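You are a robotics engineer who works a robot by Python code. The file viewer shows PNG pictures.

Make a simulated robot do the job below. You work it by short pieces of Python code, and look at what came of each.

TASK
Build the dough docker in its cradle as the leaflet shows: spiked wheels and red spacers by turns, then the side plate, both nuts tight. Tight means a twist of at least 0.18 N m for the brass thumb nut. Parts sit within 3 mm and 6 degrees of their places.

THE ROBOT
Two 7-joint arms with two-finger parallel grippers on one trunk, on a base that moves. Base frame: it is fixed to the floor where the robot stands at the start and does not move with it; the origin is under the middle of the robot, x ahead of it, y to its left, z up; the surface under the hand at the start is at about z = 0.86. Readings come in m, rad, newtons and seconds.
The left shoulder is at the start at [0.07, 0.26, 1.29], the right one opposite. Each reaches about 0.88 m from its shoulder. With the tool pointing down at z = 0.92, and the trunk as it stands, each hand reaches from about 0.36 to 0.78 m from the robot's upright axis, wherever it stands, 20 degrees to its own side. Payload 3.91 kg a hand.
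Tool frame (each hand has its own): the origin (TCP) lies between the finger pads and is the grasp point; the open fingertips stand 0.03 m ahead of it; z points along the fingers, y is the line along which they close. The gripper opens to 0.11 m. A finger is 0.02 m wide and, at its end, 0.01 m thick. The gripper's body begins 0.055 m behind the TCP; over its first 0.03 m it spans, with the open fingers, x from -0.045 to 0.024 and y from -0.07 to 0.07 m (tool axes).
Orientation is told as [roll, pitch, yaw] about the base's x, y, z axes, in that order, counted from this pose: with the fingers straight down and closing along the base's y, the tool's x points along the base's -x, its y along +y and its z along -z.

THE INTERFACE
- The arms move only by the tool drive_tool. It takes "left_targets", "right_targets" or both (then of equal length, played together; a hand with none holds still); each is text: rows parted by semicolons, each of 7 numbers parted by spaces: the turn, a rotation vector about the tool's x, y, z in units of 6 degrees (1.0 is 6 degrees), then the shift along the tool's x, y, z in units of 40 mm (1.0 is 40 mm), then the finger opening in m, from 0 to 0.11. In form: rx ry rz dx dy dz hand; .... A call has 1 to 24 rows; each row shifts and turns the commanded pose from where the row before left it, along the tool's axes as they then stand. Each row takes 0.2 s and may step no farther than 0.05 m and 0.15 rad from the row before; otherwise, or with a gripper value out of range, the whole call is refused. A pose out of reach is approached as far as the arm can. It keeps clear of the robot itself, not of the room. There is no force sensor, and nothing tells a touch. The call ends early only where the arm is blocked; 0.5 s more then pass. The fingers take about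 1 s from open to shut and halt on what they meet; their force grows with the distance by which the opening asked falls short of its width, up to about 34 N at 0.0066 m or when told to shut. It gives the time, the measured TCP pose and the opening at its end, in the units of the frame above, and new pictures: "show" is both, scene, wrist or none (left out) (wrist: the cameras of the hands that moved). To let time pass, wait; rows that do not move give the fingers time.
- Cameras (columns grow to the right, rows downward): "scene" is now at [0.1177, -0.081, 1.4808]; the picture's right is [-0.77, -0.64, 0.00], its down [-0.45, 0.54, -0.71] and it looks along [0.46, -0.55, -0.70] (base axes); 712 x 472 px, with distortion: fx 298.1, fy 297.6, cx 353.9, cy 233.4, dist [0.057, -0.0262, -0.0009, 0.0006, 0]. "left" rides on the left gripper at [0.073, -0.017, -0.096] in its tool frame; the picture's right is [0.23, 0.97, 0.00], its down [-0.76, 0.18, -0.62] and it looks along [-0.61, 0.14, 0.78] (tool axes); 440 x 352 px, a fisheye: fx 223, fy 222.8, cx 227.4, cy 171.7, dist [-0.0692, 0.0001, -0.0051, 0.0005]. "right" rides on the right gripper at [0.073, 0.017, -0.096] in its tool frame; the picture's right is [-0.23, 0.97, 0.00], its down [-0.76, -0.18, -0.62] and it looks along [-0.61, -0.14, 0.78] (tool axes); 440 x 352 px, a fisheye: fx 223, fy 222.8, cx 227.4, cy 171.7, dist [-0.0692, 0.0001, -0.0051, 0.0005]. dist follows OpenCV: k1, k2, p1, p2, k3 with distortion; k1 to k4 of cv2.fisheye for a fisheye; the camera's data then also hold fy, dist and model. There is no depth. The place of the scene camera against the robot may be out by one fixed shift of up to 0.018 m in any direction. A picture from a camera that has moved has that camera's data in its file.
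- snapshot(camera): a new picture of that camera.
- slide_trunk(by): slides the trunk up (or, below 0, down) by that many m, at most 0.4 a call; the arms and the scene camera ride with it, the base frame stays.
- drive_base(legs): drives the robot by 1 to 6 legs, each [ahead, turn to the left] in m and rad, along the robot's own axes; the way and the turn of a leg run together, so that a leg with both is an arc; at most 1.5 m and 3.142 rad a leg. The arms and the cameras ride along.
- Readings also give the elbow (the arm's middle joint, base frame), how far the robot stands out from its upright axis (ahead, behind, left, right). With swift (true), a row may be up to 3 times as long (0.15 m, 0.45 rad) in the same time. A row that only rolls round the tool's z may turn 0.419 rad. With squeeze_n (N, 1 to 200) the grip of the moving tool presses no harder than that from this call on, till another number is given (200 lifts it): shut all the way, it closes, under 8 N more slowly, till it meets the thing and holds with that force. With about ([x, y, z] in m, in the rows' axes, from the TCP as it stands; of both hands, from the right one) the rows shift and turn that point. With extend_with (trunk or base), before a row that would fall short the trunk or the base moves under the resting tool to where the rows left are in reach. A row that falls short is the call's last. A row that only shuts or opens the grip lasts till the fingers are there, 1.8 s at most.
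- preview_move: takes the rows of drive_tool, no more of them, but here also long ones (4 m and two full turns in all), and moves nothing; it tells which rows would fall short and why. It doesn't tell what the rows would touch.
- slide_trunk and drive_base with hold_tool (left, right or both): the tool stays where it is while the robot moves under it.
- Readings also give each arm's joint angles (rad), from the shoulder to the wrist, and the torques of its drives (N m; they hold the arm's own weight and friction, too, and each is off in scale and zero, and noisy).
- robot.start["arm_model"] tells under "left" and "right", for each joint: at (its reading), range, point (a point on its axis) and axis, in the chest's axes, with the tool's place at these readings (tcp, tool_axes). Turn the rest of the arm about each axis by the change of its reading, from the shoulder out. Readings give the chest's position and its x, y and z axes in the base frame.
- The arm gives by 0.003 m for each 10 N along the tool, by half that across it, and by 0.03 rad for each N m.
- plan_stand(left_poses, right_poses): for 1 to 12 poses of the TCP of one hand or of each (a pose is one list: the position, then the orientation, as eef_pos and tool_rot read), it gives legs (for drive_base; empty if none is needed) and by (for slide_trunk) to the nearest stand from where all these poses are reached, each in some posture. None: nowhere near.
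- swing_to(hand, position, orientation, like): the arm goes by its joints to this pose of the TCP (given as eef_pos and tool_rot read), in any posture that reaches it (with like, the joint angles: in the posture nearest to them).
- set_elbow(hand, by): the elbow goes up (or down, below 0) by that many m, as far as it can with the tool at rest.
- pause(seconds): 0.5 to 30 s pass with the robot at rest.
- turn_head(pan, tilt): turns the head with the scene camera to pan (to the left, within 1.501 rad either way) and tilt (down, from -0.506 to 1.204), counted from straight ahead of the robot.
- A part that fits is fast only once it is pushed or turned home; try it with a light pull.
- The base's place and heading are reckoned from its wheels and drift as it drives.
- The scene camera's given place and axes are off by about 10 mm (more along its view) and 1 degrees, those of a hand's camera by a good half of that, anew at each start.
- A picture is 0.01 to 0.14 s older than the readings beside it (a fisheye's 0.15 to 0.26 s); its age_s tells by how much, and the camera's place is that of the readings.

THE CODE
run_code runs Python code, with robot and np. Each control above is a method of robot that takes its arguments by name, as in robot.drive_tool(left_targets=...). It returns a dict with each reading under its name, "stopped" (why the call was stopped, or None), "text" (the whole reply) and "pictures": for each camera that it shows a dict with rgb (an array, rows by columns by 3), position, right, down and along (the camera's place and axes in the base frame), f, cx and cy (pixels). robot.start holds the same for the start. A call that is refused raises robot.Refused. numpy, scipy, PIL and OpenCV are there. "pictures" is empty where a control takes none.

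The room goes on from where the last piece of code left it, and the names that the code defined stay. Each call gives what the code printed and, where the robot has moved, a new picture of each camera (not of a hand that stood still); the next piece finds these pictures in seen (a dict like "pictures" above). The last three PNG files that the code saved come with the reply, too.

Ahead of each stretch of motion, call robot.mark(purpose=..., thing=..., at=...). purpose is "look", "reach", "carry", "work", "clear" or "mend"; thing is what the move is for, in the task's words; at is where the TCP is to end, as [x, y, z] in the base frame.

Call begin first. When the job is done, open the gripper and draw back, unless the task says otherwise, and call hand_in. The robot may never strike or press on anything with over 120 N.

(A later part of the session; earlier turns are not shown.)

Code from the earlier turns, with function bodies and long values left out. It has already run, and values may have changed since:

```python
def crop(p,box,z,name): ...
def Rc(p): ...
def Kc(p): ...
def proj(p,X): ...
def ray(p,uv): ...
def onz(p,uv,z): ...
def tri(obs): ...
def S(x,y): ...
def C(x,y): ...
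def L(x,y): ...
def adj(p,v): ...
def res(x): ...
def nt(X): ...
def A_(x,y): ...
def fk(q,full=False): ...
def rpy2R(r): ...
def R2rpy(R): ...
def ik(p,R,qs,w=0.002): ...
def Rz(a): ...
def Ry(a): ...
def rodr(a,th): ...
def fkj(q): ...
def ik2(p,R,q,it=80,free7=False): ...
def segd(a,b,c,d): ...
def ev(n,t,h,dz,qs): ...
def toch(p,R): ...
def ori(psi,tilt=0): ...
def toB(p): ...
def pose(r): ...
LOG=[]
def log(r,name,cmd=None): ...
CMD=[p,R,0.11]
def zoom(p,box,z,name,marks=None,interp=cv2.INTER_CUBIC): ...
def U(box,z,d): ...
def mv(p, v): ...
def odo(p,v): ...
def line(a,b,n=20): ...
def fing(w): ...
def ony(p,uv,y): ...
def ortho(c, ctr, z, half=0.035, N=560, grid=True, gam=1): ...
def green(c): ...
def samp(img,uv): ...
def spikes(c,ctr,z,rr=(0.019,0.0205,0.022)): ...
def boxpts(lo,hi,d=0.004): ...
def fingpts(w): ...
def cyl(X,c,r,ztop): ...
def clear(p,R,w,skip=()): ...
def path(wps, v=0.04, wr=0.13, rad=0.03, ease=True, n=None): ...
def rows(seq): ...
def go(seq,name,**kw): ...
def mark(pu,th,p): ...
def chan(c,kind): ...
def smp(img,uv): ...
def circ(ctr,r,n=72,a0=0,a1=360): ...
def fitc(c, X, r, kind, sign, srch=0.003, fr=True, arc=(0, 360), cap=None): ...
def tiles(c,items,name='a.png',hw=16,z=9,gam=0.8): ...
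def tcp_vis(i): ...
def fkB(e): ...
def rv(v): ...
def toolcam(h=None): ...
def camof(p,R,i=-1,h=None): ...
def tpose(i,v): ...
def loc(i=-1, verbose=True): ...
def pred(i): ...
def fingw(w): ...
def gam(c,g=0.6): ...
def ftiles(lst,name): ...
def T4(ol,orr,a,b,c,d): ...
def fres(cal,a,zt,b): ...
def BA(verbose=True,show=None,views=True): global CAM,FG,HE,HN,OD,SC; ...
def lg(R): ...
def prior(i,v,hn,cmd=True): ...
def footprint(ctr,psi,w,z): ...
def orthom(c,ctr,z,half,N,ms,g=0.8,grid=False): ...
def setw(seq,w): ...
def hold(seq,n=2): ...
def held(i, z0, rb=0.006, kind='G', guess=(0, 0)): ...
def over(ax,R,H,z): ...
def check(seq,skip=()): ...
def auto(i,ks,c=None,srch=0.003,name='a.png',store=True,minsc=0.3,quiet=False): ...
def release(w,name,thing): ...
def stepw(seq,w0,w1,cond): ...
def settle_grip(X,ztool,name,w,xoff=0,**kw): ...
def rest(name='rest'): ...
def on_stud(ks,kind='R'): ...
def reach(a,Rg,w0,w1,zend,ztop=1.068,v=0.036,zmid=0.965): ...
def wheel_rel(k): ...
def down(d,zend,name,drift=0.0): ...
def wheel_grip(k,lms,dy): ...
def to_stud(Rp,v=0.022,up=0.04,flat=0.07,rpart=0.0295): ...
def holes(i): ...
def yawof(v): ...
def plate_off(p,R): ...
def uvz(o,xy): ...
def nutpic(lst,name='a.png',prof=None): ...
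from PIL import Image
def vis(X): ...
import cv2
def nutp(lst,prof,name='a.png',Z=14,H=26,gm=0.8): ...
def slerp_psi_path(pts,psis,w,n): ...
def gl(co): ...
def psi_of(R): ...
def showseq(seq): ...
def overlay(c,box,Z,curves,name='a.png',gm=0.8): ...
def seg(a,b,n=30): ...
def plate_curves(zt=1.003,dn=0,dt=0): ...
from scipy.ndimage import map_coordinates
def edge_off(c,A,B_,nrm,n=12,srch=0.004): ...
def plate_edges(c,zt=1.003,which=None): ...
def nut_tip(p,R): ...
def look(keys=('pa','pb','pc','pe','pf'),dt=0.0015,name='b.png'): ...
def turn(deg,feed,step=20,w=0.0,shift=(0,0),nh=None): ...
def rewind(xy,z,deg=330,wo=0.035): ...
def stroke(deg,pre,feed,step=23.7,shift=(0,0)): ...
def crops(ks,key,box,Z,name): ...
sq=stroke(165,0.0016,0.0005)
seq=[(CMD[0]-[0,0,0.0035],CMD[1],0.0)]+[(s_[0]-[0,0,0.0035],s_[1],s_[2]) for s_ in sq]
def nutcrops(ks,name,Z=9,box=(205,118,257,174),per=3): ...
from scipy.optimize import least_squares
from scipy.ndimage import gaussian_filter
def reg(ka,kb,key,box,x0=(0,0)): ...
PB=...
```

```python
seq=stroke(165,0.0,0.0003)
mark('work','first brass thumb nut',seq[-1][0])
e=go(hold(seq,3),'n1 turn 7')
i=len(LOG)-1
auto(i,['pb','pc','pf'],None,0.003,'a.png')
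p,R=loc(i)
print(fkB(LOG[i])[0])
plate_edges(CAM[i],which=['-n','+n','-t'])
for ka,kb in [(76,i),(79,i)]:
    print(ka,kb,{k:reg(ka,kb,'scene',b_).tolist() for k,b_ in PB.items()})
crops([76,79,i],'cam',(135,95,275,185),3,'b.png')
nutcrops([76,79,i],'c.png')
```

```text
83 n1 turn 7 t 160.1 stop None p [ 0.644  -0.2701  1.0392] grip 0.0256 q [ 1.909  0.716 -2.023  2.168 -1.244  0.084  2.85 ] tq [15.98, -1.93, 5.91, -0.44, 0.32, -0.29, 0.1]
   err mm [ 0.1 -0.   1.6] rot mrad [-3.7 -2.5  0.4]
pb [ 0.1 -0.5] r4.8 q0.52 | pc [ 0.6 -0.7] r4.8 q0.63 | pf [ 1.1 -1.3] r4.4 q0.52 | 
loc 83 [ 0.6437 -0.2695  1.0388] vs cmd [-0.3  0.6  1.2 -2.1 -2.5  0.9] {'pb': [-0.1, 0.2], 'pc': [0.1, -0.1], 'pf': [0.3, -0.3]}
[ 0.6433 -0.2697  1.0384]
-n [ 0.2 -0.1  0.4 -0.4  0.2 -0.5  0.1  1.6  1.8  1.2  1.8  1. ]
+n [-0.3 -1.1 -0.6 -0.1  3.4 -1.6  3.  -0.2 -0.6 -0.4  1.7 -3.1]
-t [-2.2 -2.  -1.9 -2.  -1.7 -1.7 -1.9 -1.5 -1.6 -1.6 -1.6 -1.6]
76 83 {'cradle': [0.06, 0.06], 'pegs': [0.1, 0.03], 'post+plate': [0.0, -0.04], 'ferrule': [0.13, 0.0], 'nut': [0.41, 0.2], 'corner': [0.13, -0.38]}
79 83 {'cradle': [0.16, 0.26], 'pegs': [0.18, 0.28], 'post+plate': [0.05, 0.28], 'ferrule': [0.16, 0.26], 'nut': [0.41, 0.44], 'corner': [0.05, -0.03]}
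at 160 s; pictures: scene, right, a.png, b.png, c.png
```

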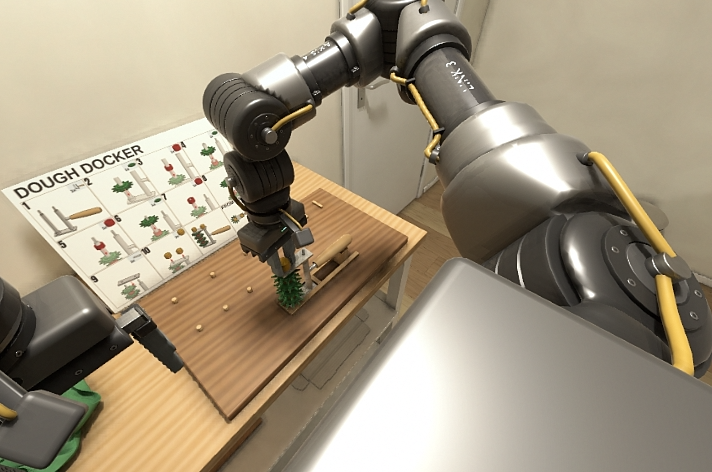

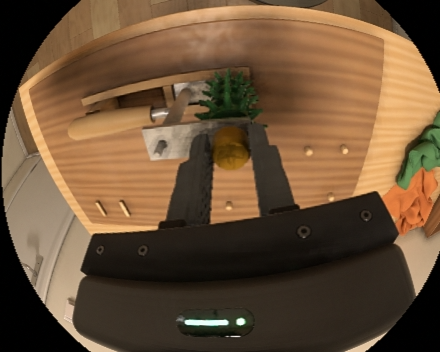

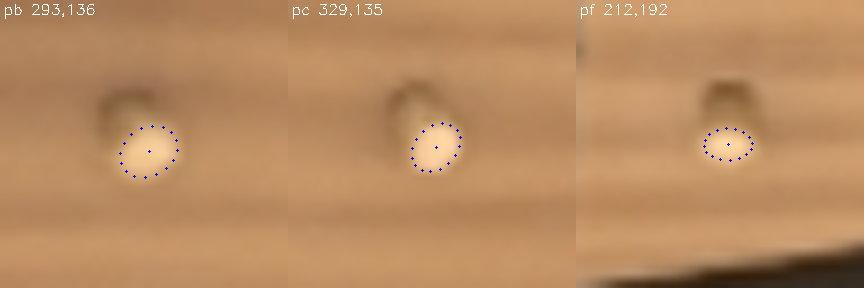

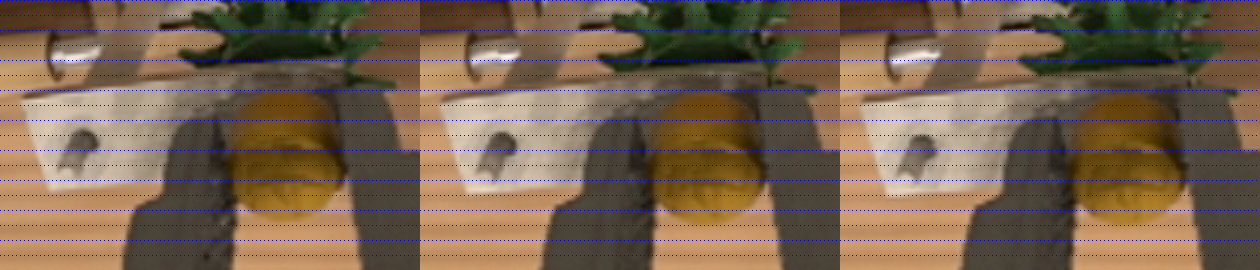

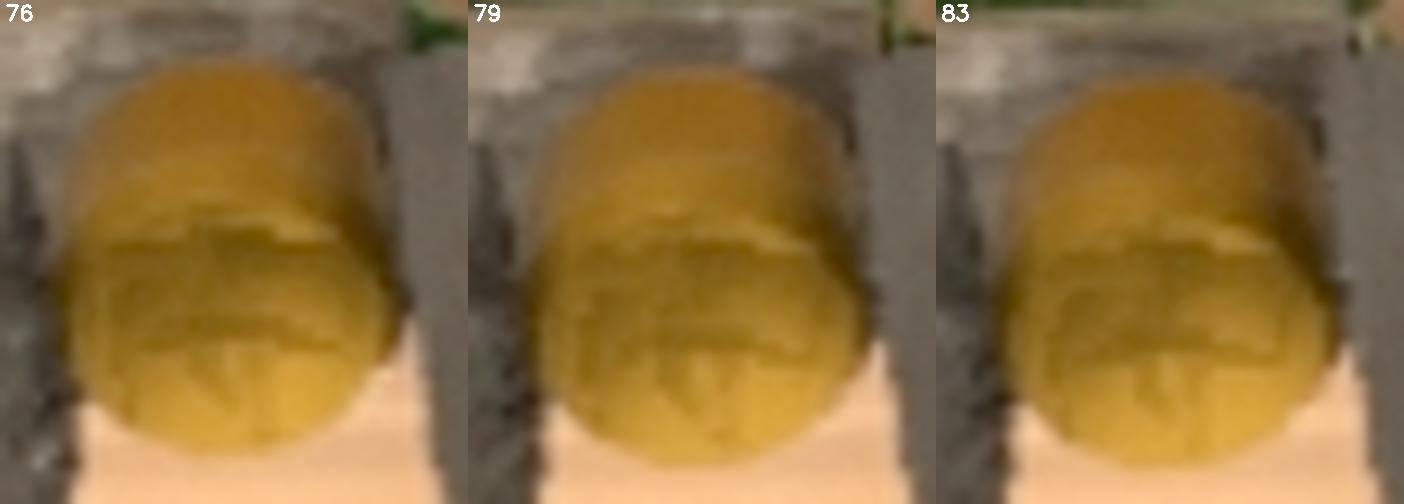

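```python
seq=rewind((0.6443,-0.2699),1.0392)
mark('work','first brass thumb nut',seq[-1][0])
e=go(seq,'n1 regrip 3')
i=len(LOG)-1
auto(i,['pa','pb','pc','pe'],None,0.003,'a.png')
p,R=loc(i)
plate_edges(CAM[i],which=['-n','+t','-t'])
for ka,kb in [(77,i),(80,i)]:
    print(ka,kb,{k:reg(ka,kb,'scene',b_).tolist() for k,b_ in PB.items()})
PC={'nut far':(218,155,244,172),'nut near':(218,122,244,132),'corner':(226,105,246,120),'end':(152,155,176,186),'cradle':(220,58,250,72)}
for ka,kb in [(77,80),(77,i),(80,i)]:
    print(ka,kb,{k:reg(ka,kb,'cam',b_).tolist() for k,b_ in PC.items()})
crops([77,80,i],'scene',(270,243,300,288),16,'b.png')
crops([77,80,i],'cam',(205,100,255,178),9,'c.png')
```

```text
84 n1 regrip 3 t 164.8 stop None p [ 0.6446 -0.2696  1.0383] grip 0.0256 q [ 2.018  0.663 -2.208  2.173 -1.093  0.096 -2.899] tq [17.72, -3.1, 5.82, -1.04, -0.18, 0.03, 0.02]
   err mm [ 0.3  0.3 -0.9] rot mrad [-0.4 -0.9  3. ]
pa [ 0.8 -0.4] r4.6 q0.62 | pb [ 0.7 -0.3] r4.8 q0.59 | pc [ 0.8 -0.2] r4.7 q0.64 | pe [ 1.1 -0. ] r4.6 q0.59 | 
loc 84 [ 0.6443 -0.269   1.0382] vs cmd [ 0.   0.9 -1.  -1.  -1.5  2.8] {'pa': [0.0, -0.1], 'pb': [0.0, -0.0], 'pc': [0.0, -0.1], 'pe': [-0.1, -0.0]}
-n [-0.5 -0.1 -0.2 -0.2  0.  -0.2  3.9  2.1  1.2  1.4  1.2  0.9]
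+t [ 3.2  3.4  3.2  3.3  3.3  2.4 -1.2 -0.9 -1.2 -1.7 -3.  -1.1]
-t [-2.2 -2.3 -1.9 -2.2 -2.2 -2.2 -4.  -1.9 -0.7 -1.1 -0.9  1. ]
77 84 {'cradle': [0.05, 0.22], 'pegs': [0.11, 0.23], 'post+plate': [0.14, 0.23], 'ferrule': [0.07, 0.29], 'nut': [0.19, 0.95], 'corner': [0.04, 0.14]}
80 84 {'cradle': [0.09, 0.5], 'pegs': [0.2, 0.55], 'post+plate': [0.21, 0.6], 'ferrule': [0.17, 0.6], 'nut': [0.21, 1.06], 'corner': [0.44, 0.69]}
77 80 {'nut far': [0.07, 0.34], 'nut near': [0.18, 0.6], 'corner': [0.36, 1.43], 'end': [-0.09, 0.65], 'cradle': [0.14, 0.24]}
77 84 {'nut far': [0.02, 0.36], 'nut near': [0.28, 0.21], 'corner': [0.71, 1.63], 'end': [-1.11, 0.9], 'cradle': [0.29, -0.02]}
80 84 {'nut far': [-0.03, 0.03], 'nut near': [0.13, -0.36], 'corner': [0.3, 0.2], 'end': [-1.05, 0.23], 'cradle': [0.26, -0.23]}
at 165 s; pictures: scene, right, a.png, b.png, c.png
```

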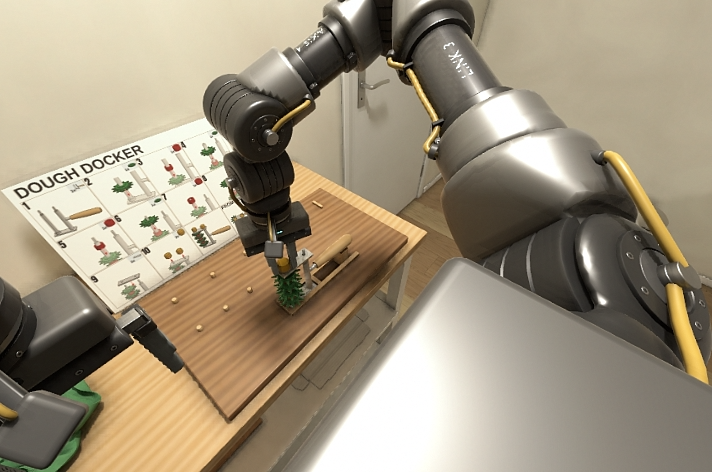

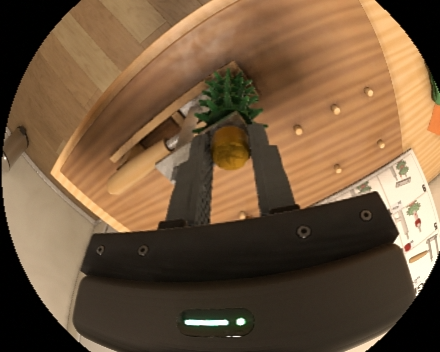

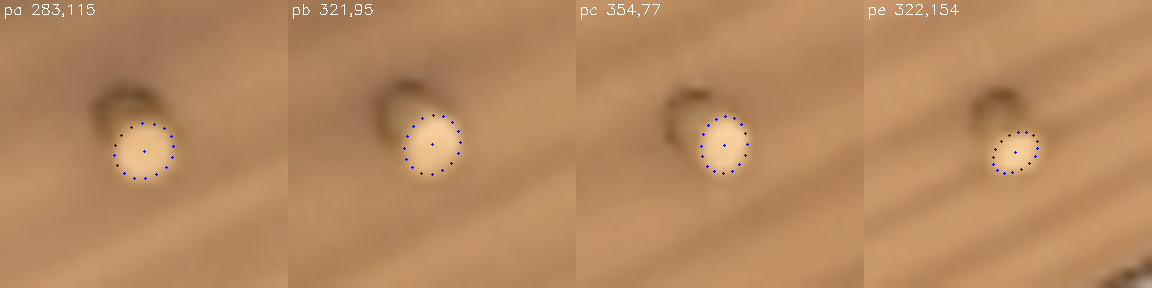

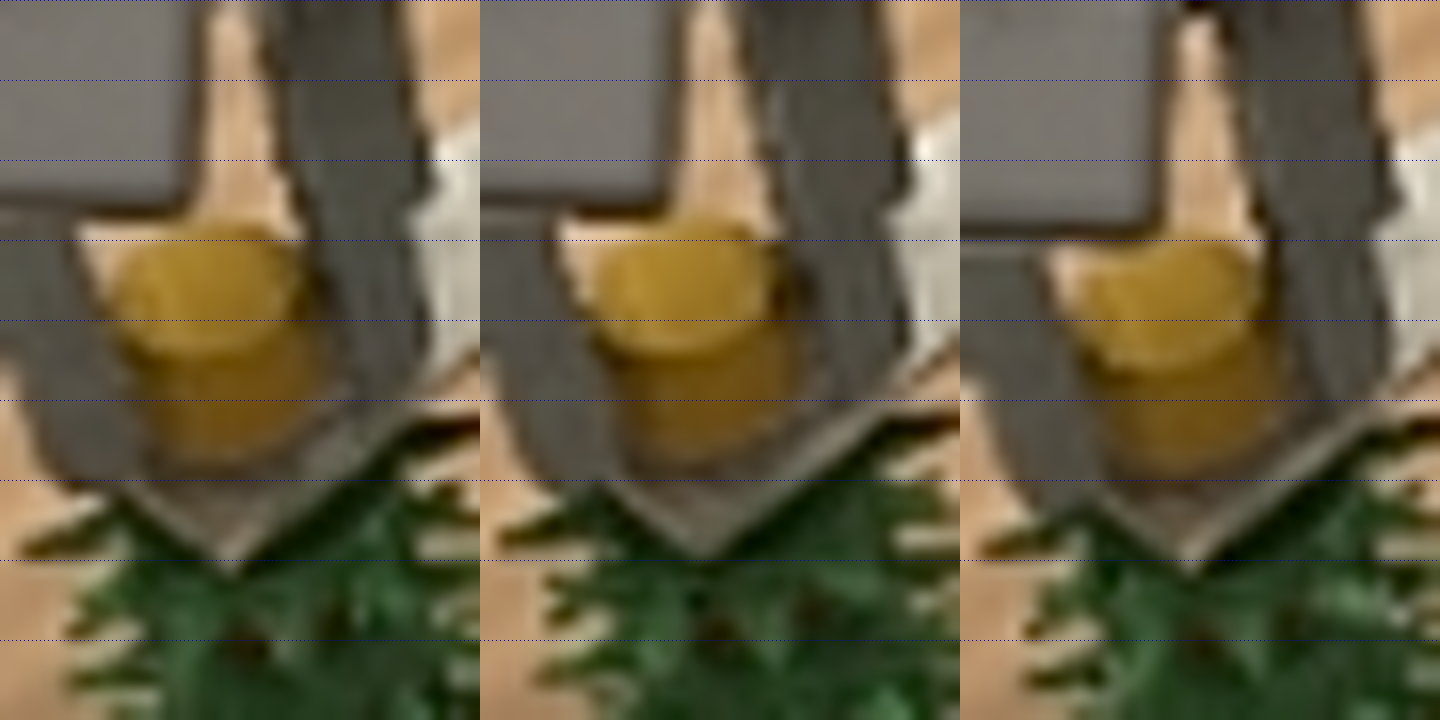

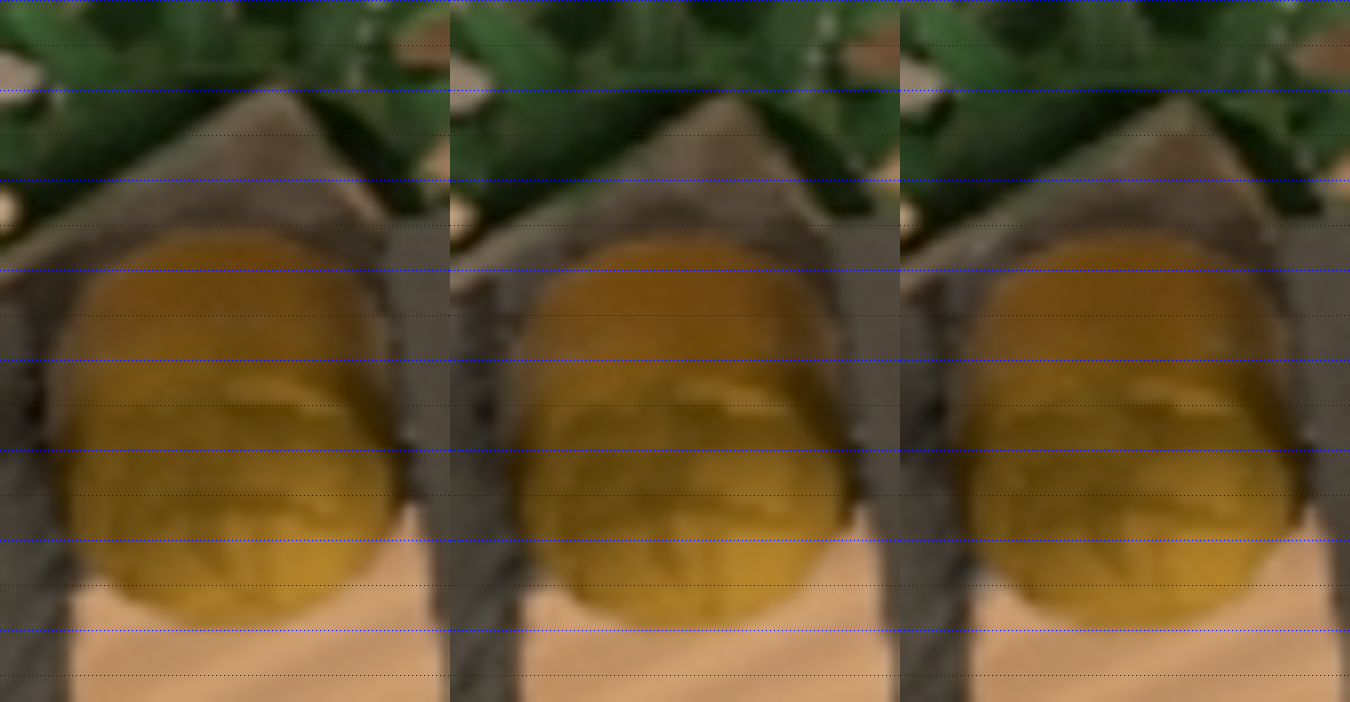

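```python
seq=stroke(118,0.0010,0.0003)
mark('work','first brass thumb nut',seq[-1][0])
e=go(hold(seq,2),'n1 turn 8')
zoom(LOG[-1]['scene'],(255,225,335,315),12,'c.png')
nutcrops([84,len(LOG)-1],'b.png',per=2)
```

```text
85 n1 turn 8 t 166.3 stop None p [ 0.6451 -0.2695  1.0383] grip 0.0256 q [ 1.976  0.688 -2.135  2.166 -1.154  0.096 -0.846] tq [16.41, -1.74, 5.03, -0.49, -0.5, 0.19, 0.09]
   err mm [-0.6  0.2  0.4] rot mrad [-0.8 -0.6 -0.5]
at 166 s; pictures: scene, right, c.png, b.png
```

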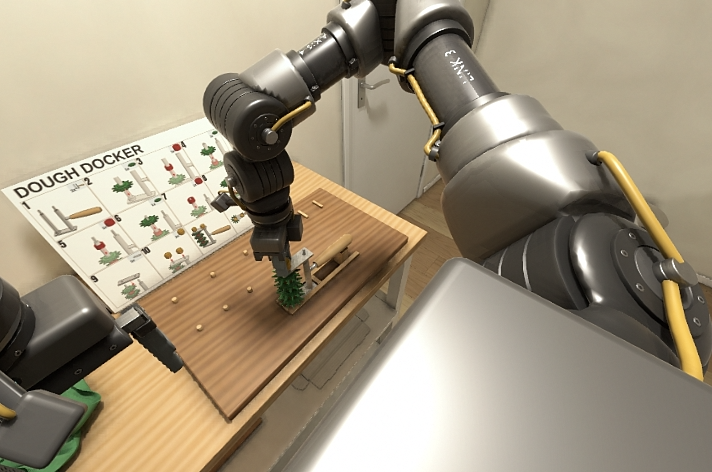

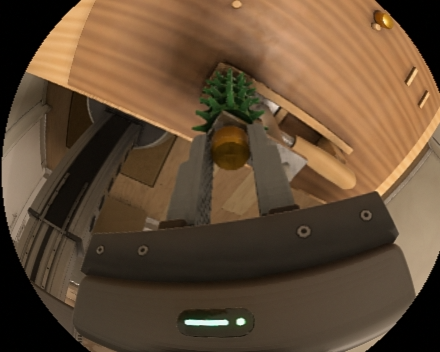

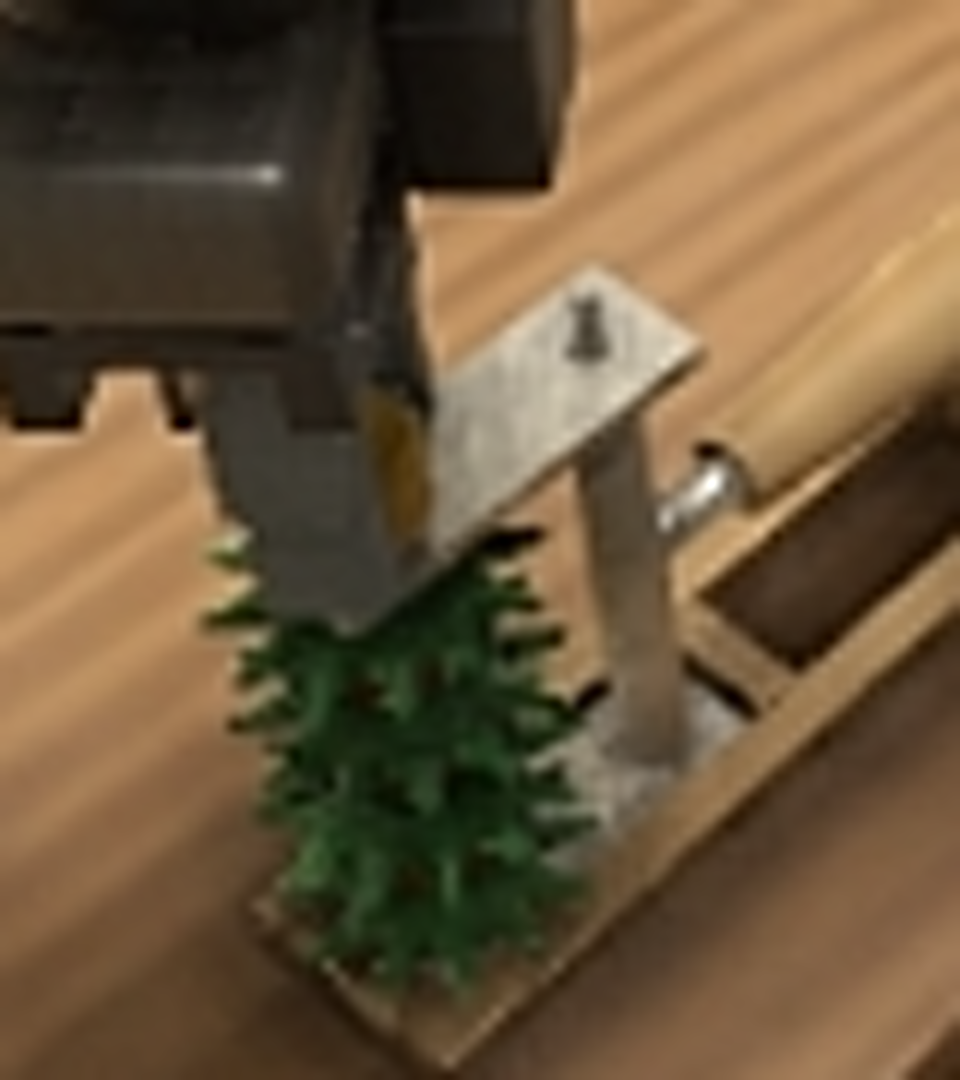

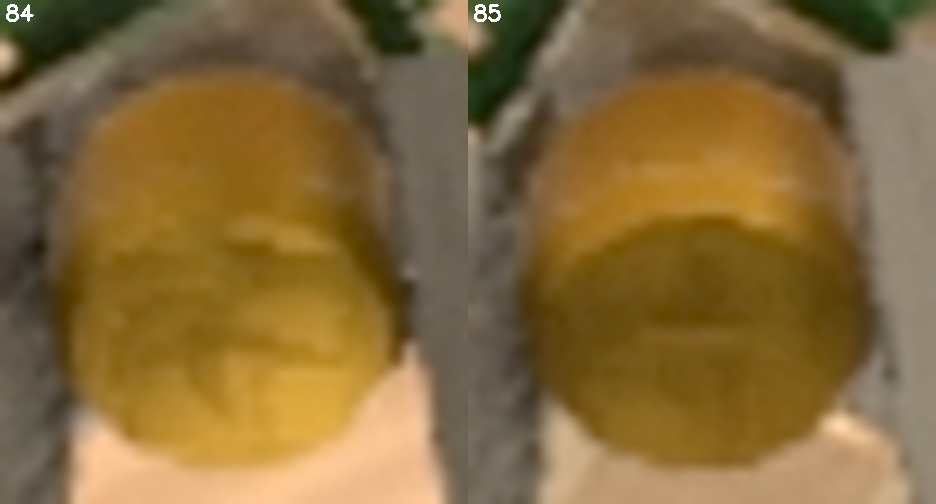

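```python
seq=stroke(106,0.0005,0.0003,shift=(-0.0003,0.0003))
mark('work','first brass thumb nut',seq[-1][0])
e=go(hold(seq,2),'n1 turn 9')
zoom(LOG[-1]['scene'],(255,225,335,315),12,'c.png')
nutcrops([85,len(LOG)-1],'b.png',per=2)
```

```text
86 n1 turn 9 t 167.8 stop None p [ 0.6457 -0.2706  1.0377] grip 0.0256 q [ 1.941  0.703 -2.082  2.164 -1.197  0.084  1.002] tq [15.36, -2.33, 5.13, -0.55, 0.02, 0.06, 0.11]
   err mm [0.6 0.  0.6] rot mrad [ 0.3 -3.1 -5.6]
at 168 s; pictures: scene, right, c.png, b.png
```

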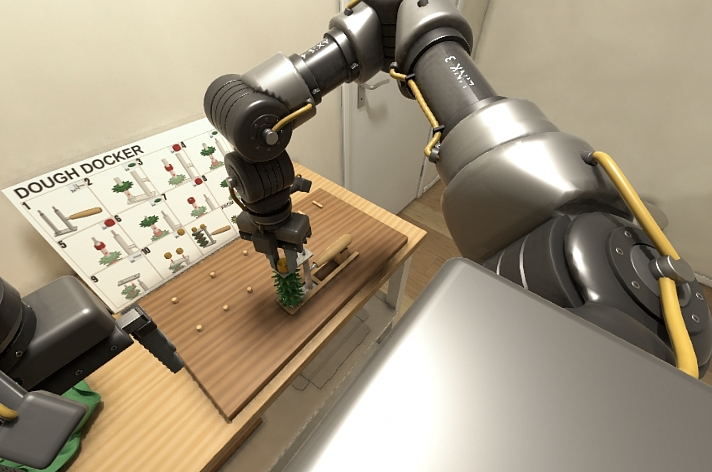

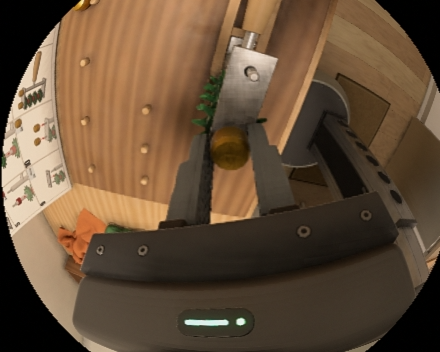

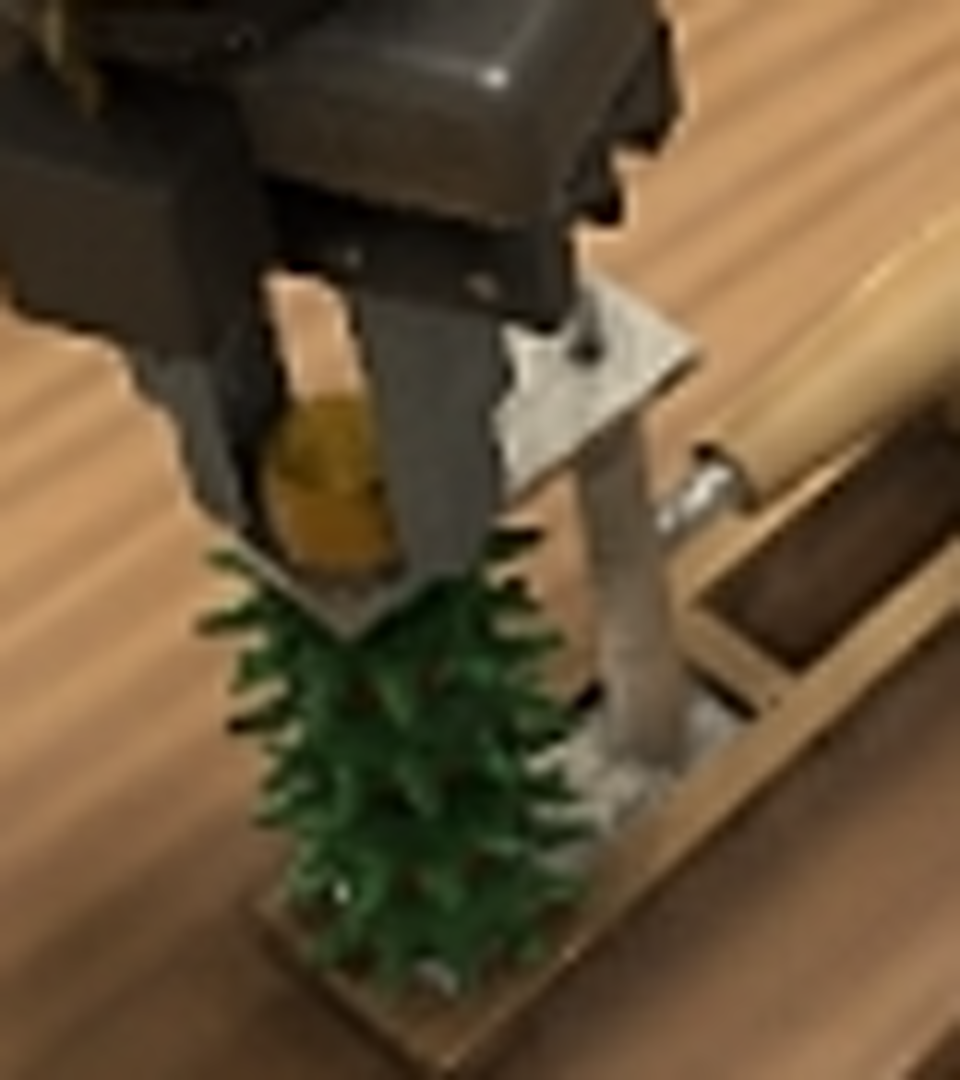

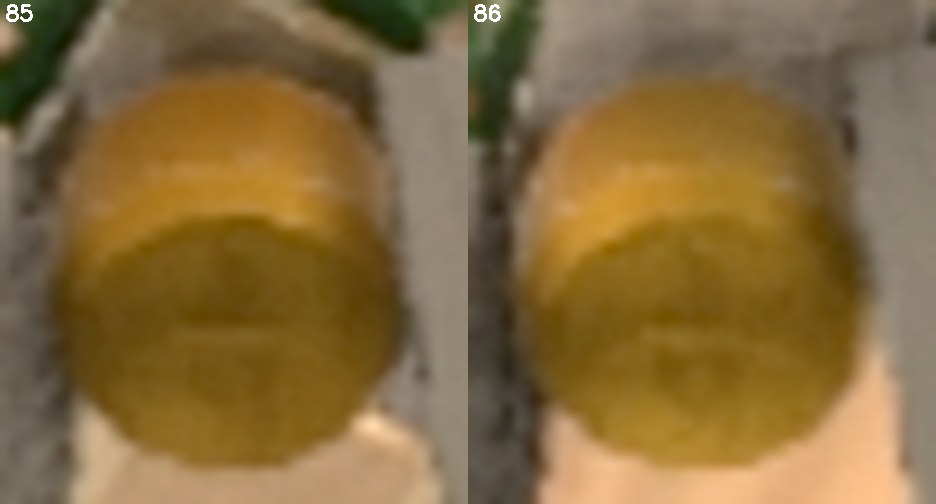

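```python
seq=stroke(106,0.0,0.0003)
mark('work','first brass thumb nut',seq[-1][0])
e=go(hold(seq,3),'n1 turn 10')
i=len(LOG)-1
zoom(LOG[-1]['scene'],(255,225,335,315),12,'c.png')
auto(i,['pb','pc','pf'],None,0.003,'a.png')
p,R=loc(i)
for ka,kb in [(76,i),(83,i)]:
    print(ka,kb,{k:reg(ka,kb,'scene',b_).tolist() for k,b_ in PB.items()})
nutcrops([83,86,i],'b.png')
```

```text
87 n1 turn 10 t 169.5 stop None p [ 0.6443 -0.2706  1.0378] grip 0.0256 q [ 1.918  0.712 -2.035  2.173 -1.236  0.082  2.861] tq [15.21, -2.98, 5.14, -0.15, 0.28, 0.22, 0.08]
   err mm [ 0.4 -0.6  1. ] rot mrad [-1.3 -5.2 -5.6]
pb [ 1.4 -0.5] r4.7 q0.53 | pc [ 1.7 -0.2] r4.8 q0.61 | pf [ 1.9 -1.2] r4.9 q0.50 | 
loc 87 [ 0.6431 -0.2695  1.0372] vs cmd [-0.8  0.6  0.4 -1.  -4.  -5.2] {'pb': [0.0, -0.0], 'pc': [-0.0, -0.2], 'pf': [0.2, -0.1]}
76 87 {'cradle': [-0.07, -0.42], 'pegs': [-0.16, -0.45], 'post+plate': [0.2, -0.38], 'ferrule': [0.2, -0.49], 'nut': [0.46, 0.11], 'corner': [-0.09, -0.24]}
83 87 {'cradle': [-0.14, -0.48], 'pegs': [-0.27, -0.5], 'post+plate': [0.2, -0.25], 'ferrule': [0.05, -0.47], 'nut': [0.03, -0.08], 'corner': [-0.08, 0.0]}
at 170 s; pictures: scene, right, c.png, a.png, b.png
```

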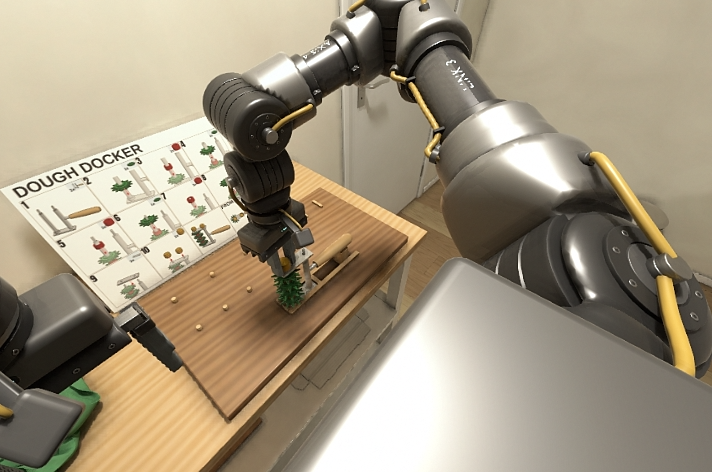

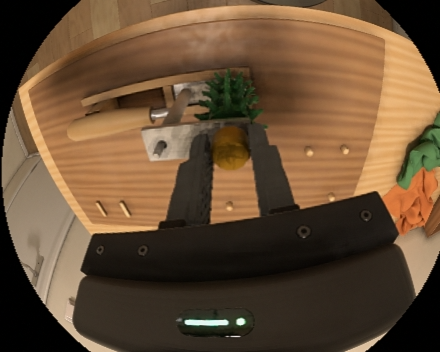

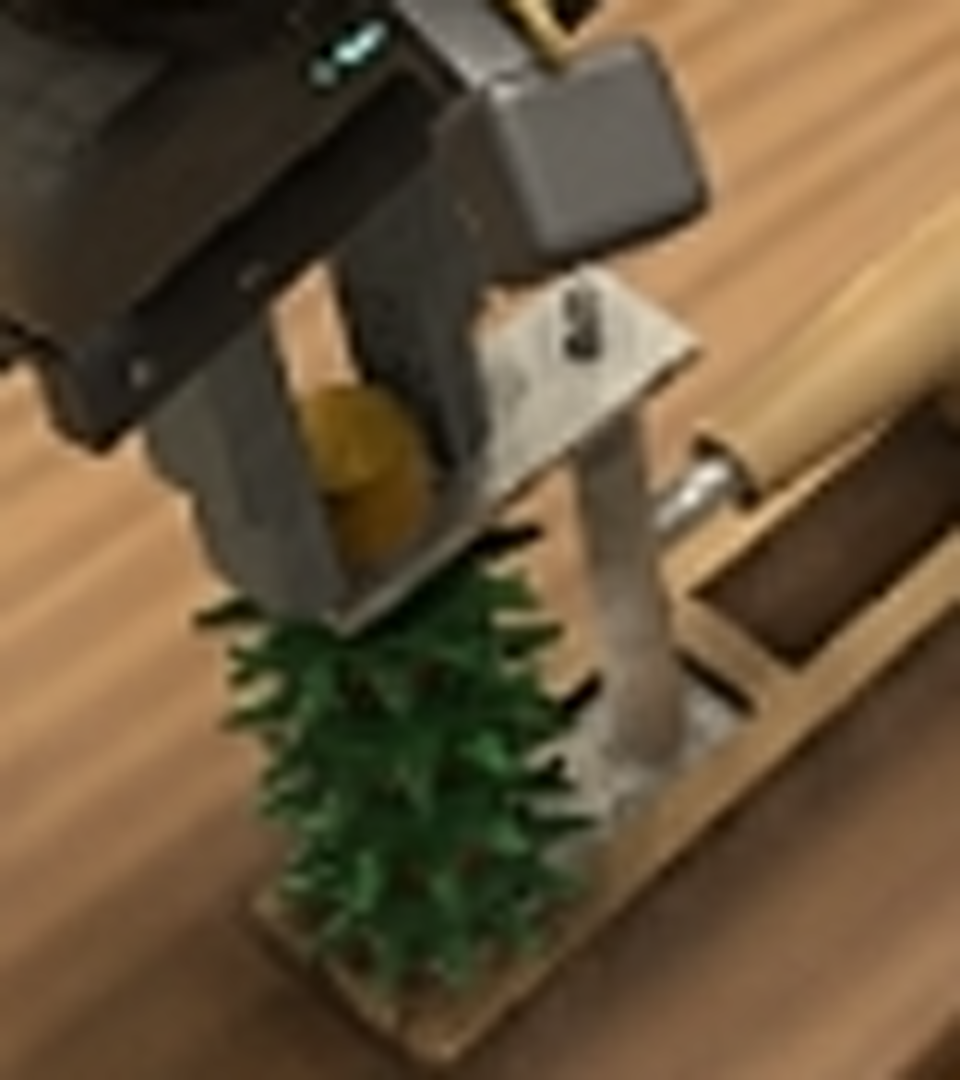

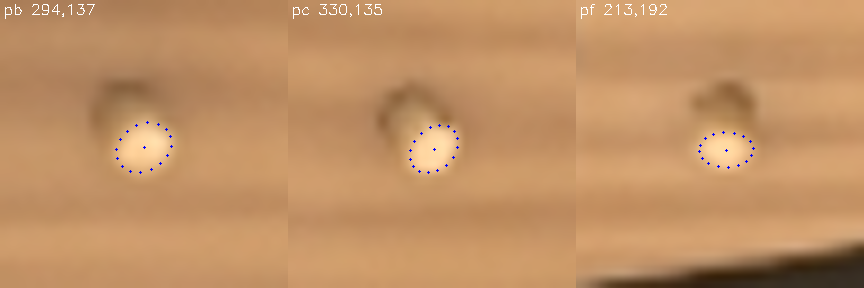

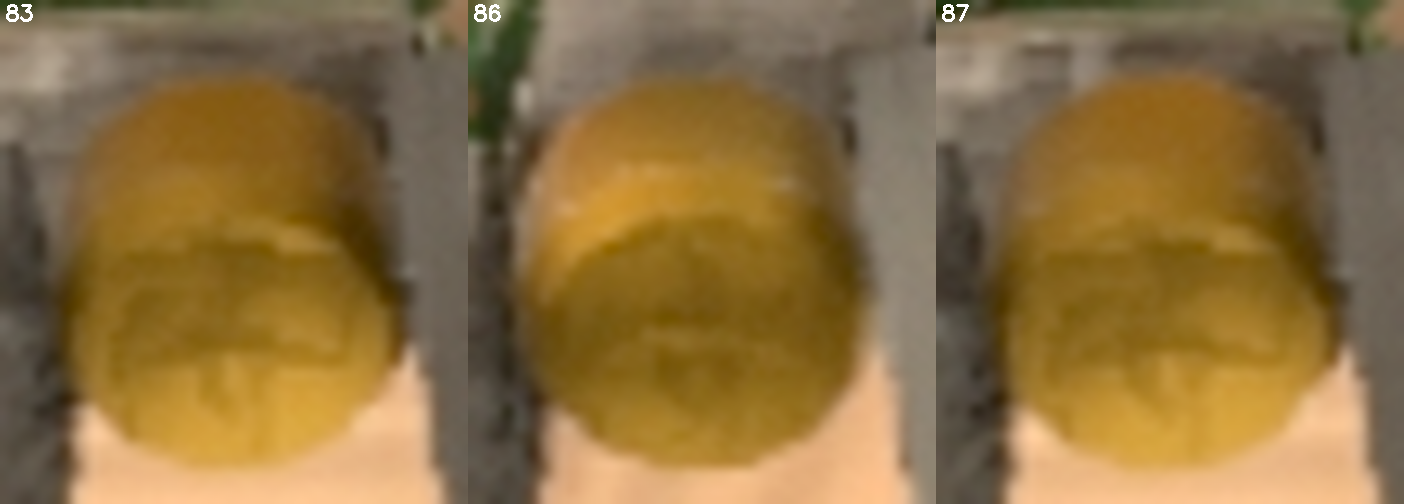

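```python
seq=rewind((0.6443,-0.2699),1.0388)
mark('work','first brass thumb nut',seq[-1][0])
e=go(seq,'n1 regrip 4')
i=len(LOG)-1
auto(i,['pa','pb','pc','pe'],None,0.003,'a.png',quiet=True)
p,R=loc(i)
for ka,kb in [(77,i),(84,i)]:
    print(ka,kb,{k:reg(ka,kb,'scene',b_).tolist() for k,b_ in PB.items()})
    print(ka,kb,{k:reg(ka,kb,'cam',b_).tolist() for k,b_ in PC.items()})
crops([77,84,i],'scene',(270,243,300,288),16,'b.png')
seq=stroke(165,0.0015,0.0005)
mark('work','first brass thumb nut',seq[-1][0])
e=go(hold(seq,1),'n1 turn 11')
zoom(LOG[-1]['scene'],(255,225,335,315),12,'c.png')
nutcrops([i,i+1],'a.png',per=2)
```

```text
88 n1 regrip 4 t 174.3 stop None p [ 0.6441 -0.2707  1.038 ] grip 0.0256 q [ 2.009  0.67  -2.196  2.175 -1.101  0.093 -2.897] tq [17.36, -2.64, 5.78, -1.03, -0.18, 0.06, -0.01]
   err mm [-0.2 -0.8 -0.8] rot mrad [ 1.9 -0.8 -3. ]
loc 88 [ 0.6431 -0.2693  1.0375] vs cmd [-1.2  0.6 -1.3  1.  -1.1 -2.4] {'pa': [0.2, -0.0], 'pb': [-0.0, -0.1], 'pc': [-0.0, -0.1], 'pe': [-0.1, -0.0]}
77 88 {'cradle': [0.13, 0.24], 'pegs': [0.13, 0.31], 'post+plate': [0.39, 0.32], 'ferrule': [0.22, 0.27], 'nut': [0.66, 1.47], 'corner': [0.48, 0.33]}
77 88 {'nut far': [0.34, 0.7], 'nut near': [0.29, 1.0], 'corner': [0.48, 2.22], 'end': [-0.55, 2.43], 'cradle': [0.5, 0.79]}
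84 88 {'cradle': [0.1, 0.01], 'pegs': [0.03, 0.08], 'post+plate': [0.23, 0.09], 'ferrule': [0.14, -0.02], 'nut': [0.54, 0.56], 'corner': [0.45, 0.18]}
84 88 {'nut far': [0.29, 0.29], 'nut near': [-0.06, 0.7], 'corner': [-0.27, 0.5], 'end': [0.43, 1.63], 'cradle': [0.15, 0.73]}
89 n1 turn 11 t 176.2 stop None p [ 0.646  -0.2713  1.0374] grip 0.0255 q [ 1.958  0.695 -2.105  2.169 -1.178  0.089 -0.031] tq [16.41, -2.99, 5.81, -0.69, 0.17, 0.22, 0.34]
   err mm [ 0.1 -1.   0.6] rot mrad [-1.5 -3.9  4.6]
at 176 s; pictures: scene, right, b.png, c.png, a.png
```

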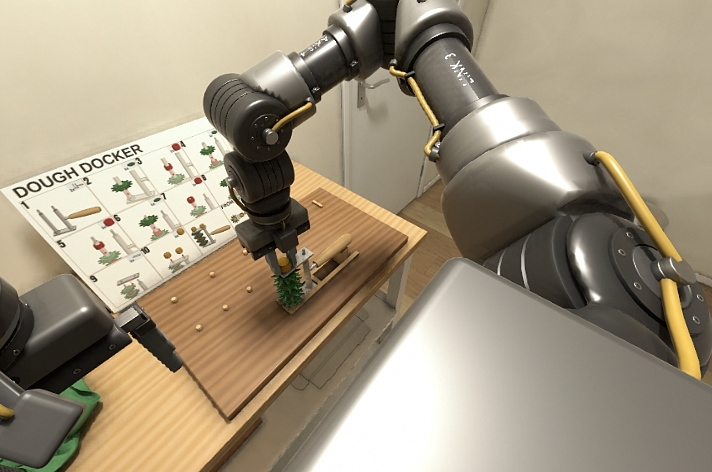

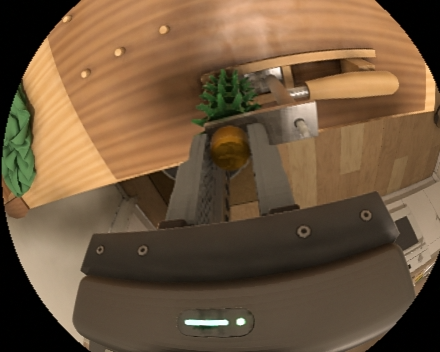

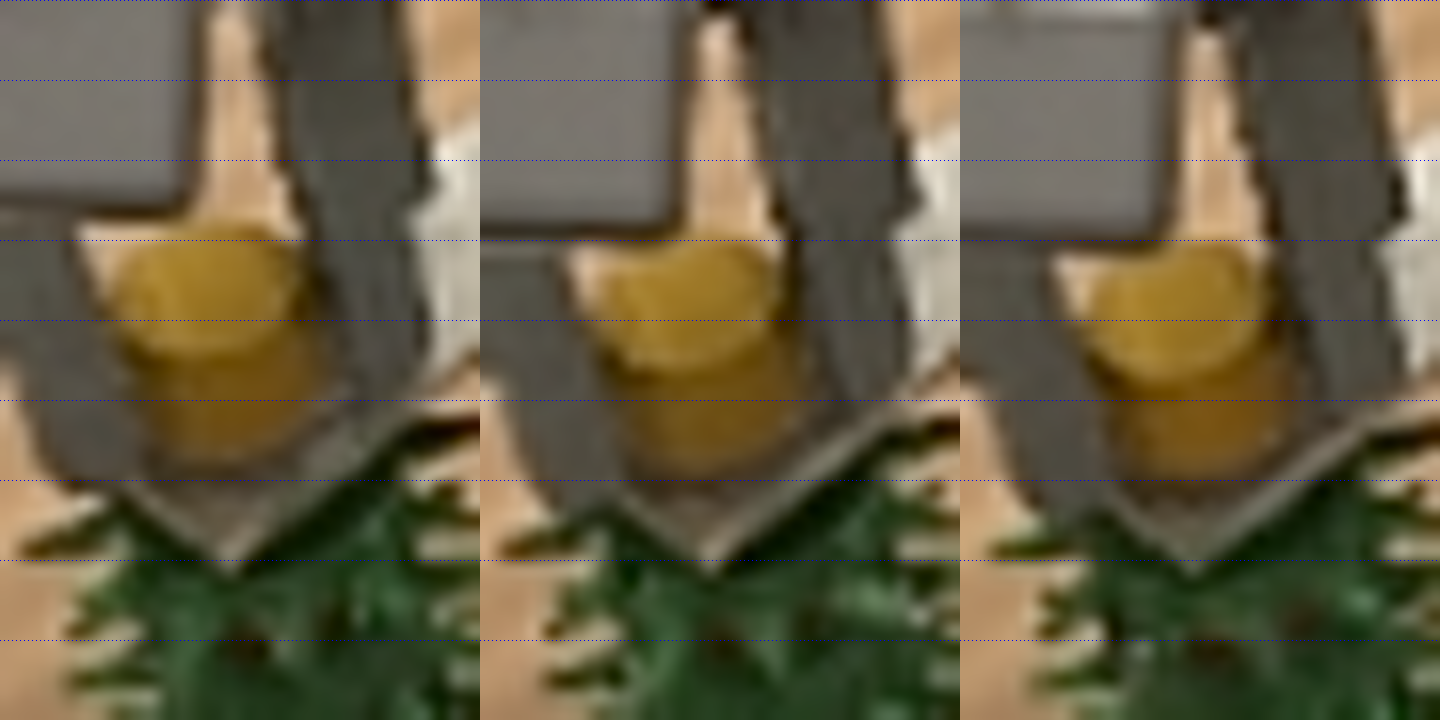

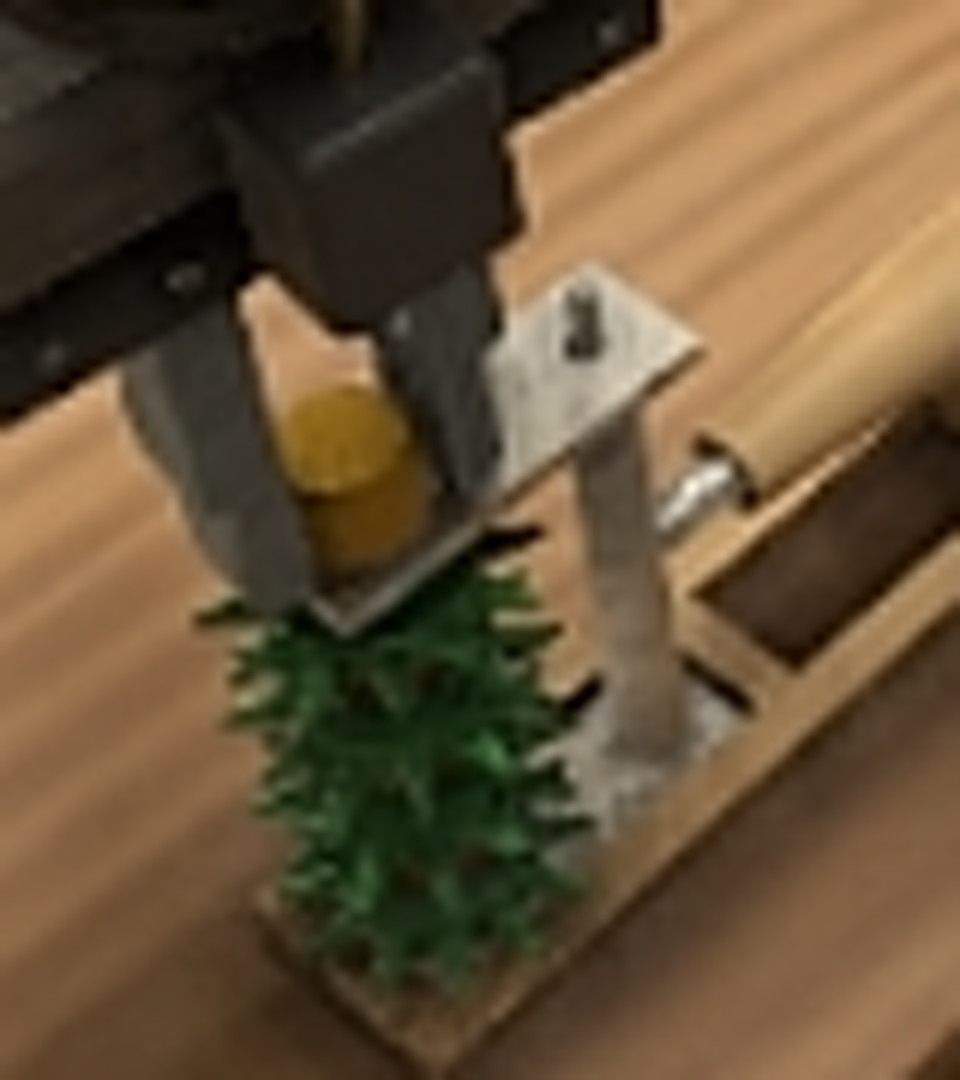

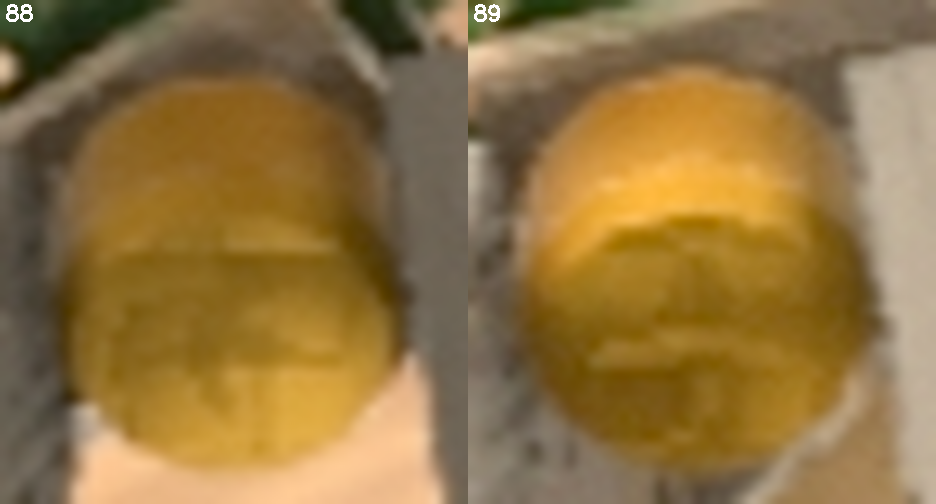

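```python
seq=[(CMD[0].copy(),CMD[1].copy(),0.0)]*2+stroke(36,0.0005,0.0,step=9)
mark('work','first brass thumb nut',seq[-1][0])
e=go(hold(seq,2),'n1 tighten',squeeze_n=200)
zoom(LOG[-1]['scene'],(255,225,335,315),12,'c.png')
nutcrops([89,len(LOG)-1],'a.png',per=2)
```

```text
90 n1 tighten t 177.9 stop None p [ 0.6447 -0.2715  1.0353] grip 0.0247 q [ 1.943  0.7   -2.087  2.168 -1.192  0.08   0.59 ] tq [16.33, -1.41, 5.19, -0.98, -0.25, 0.09, 0.49]
   err mm [-0.9 -0.7 -1. ] rot mrad [-0.5 -5.   9. ]
at 178 s; pictures: scene, right, c.png, a.png
```

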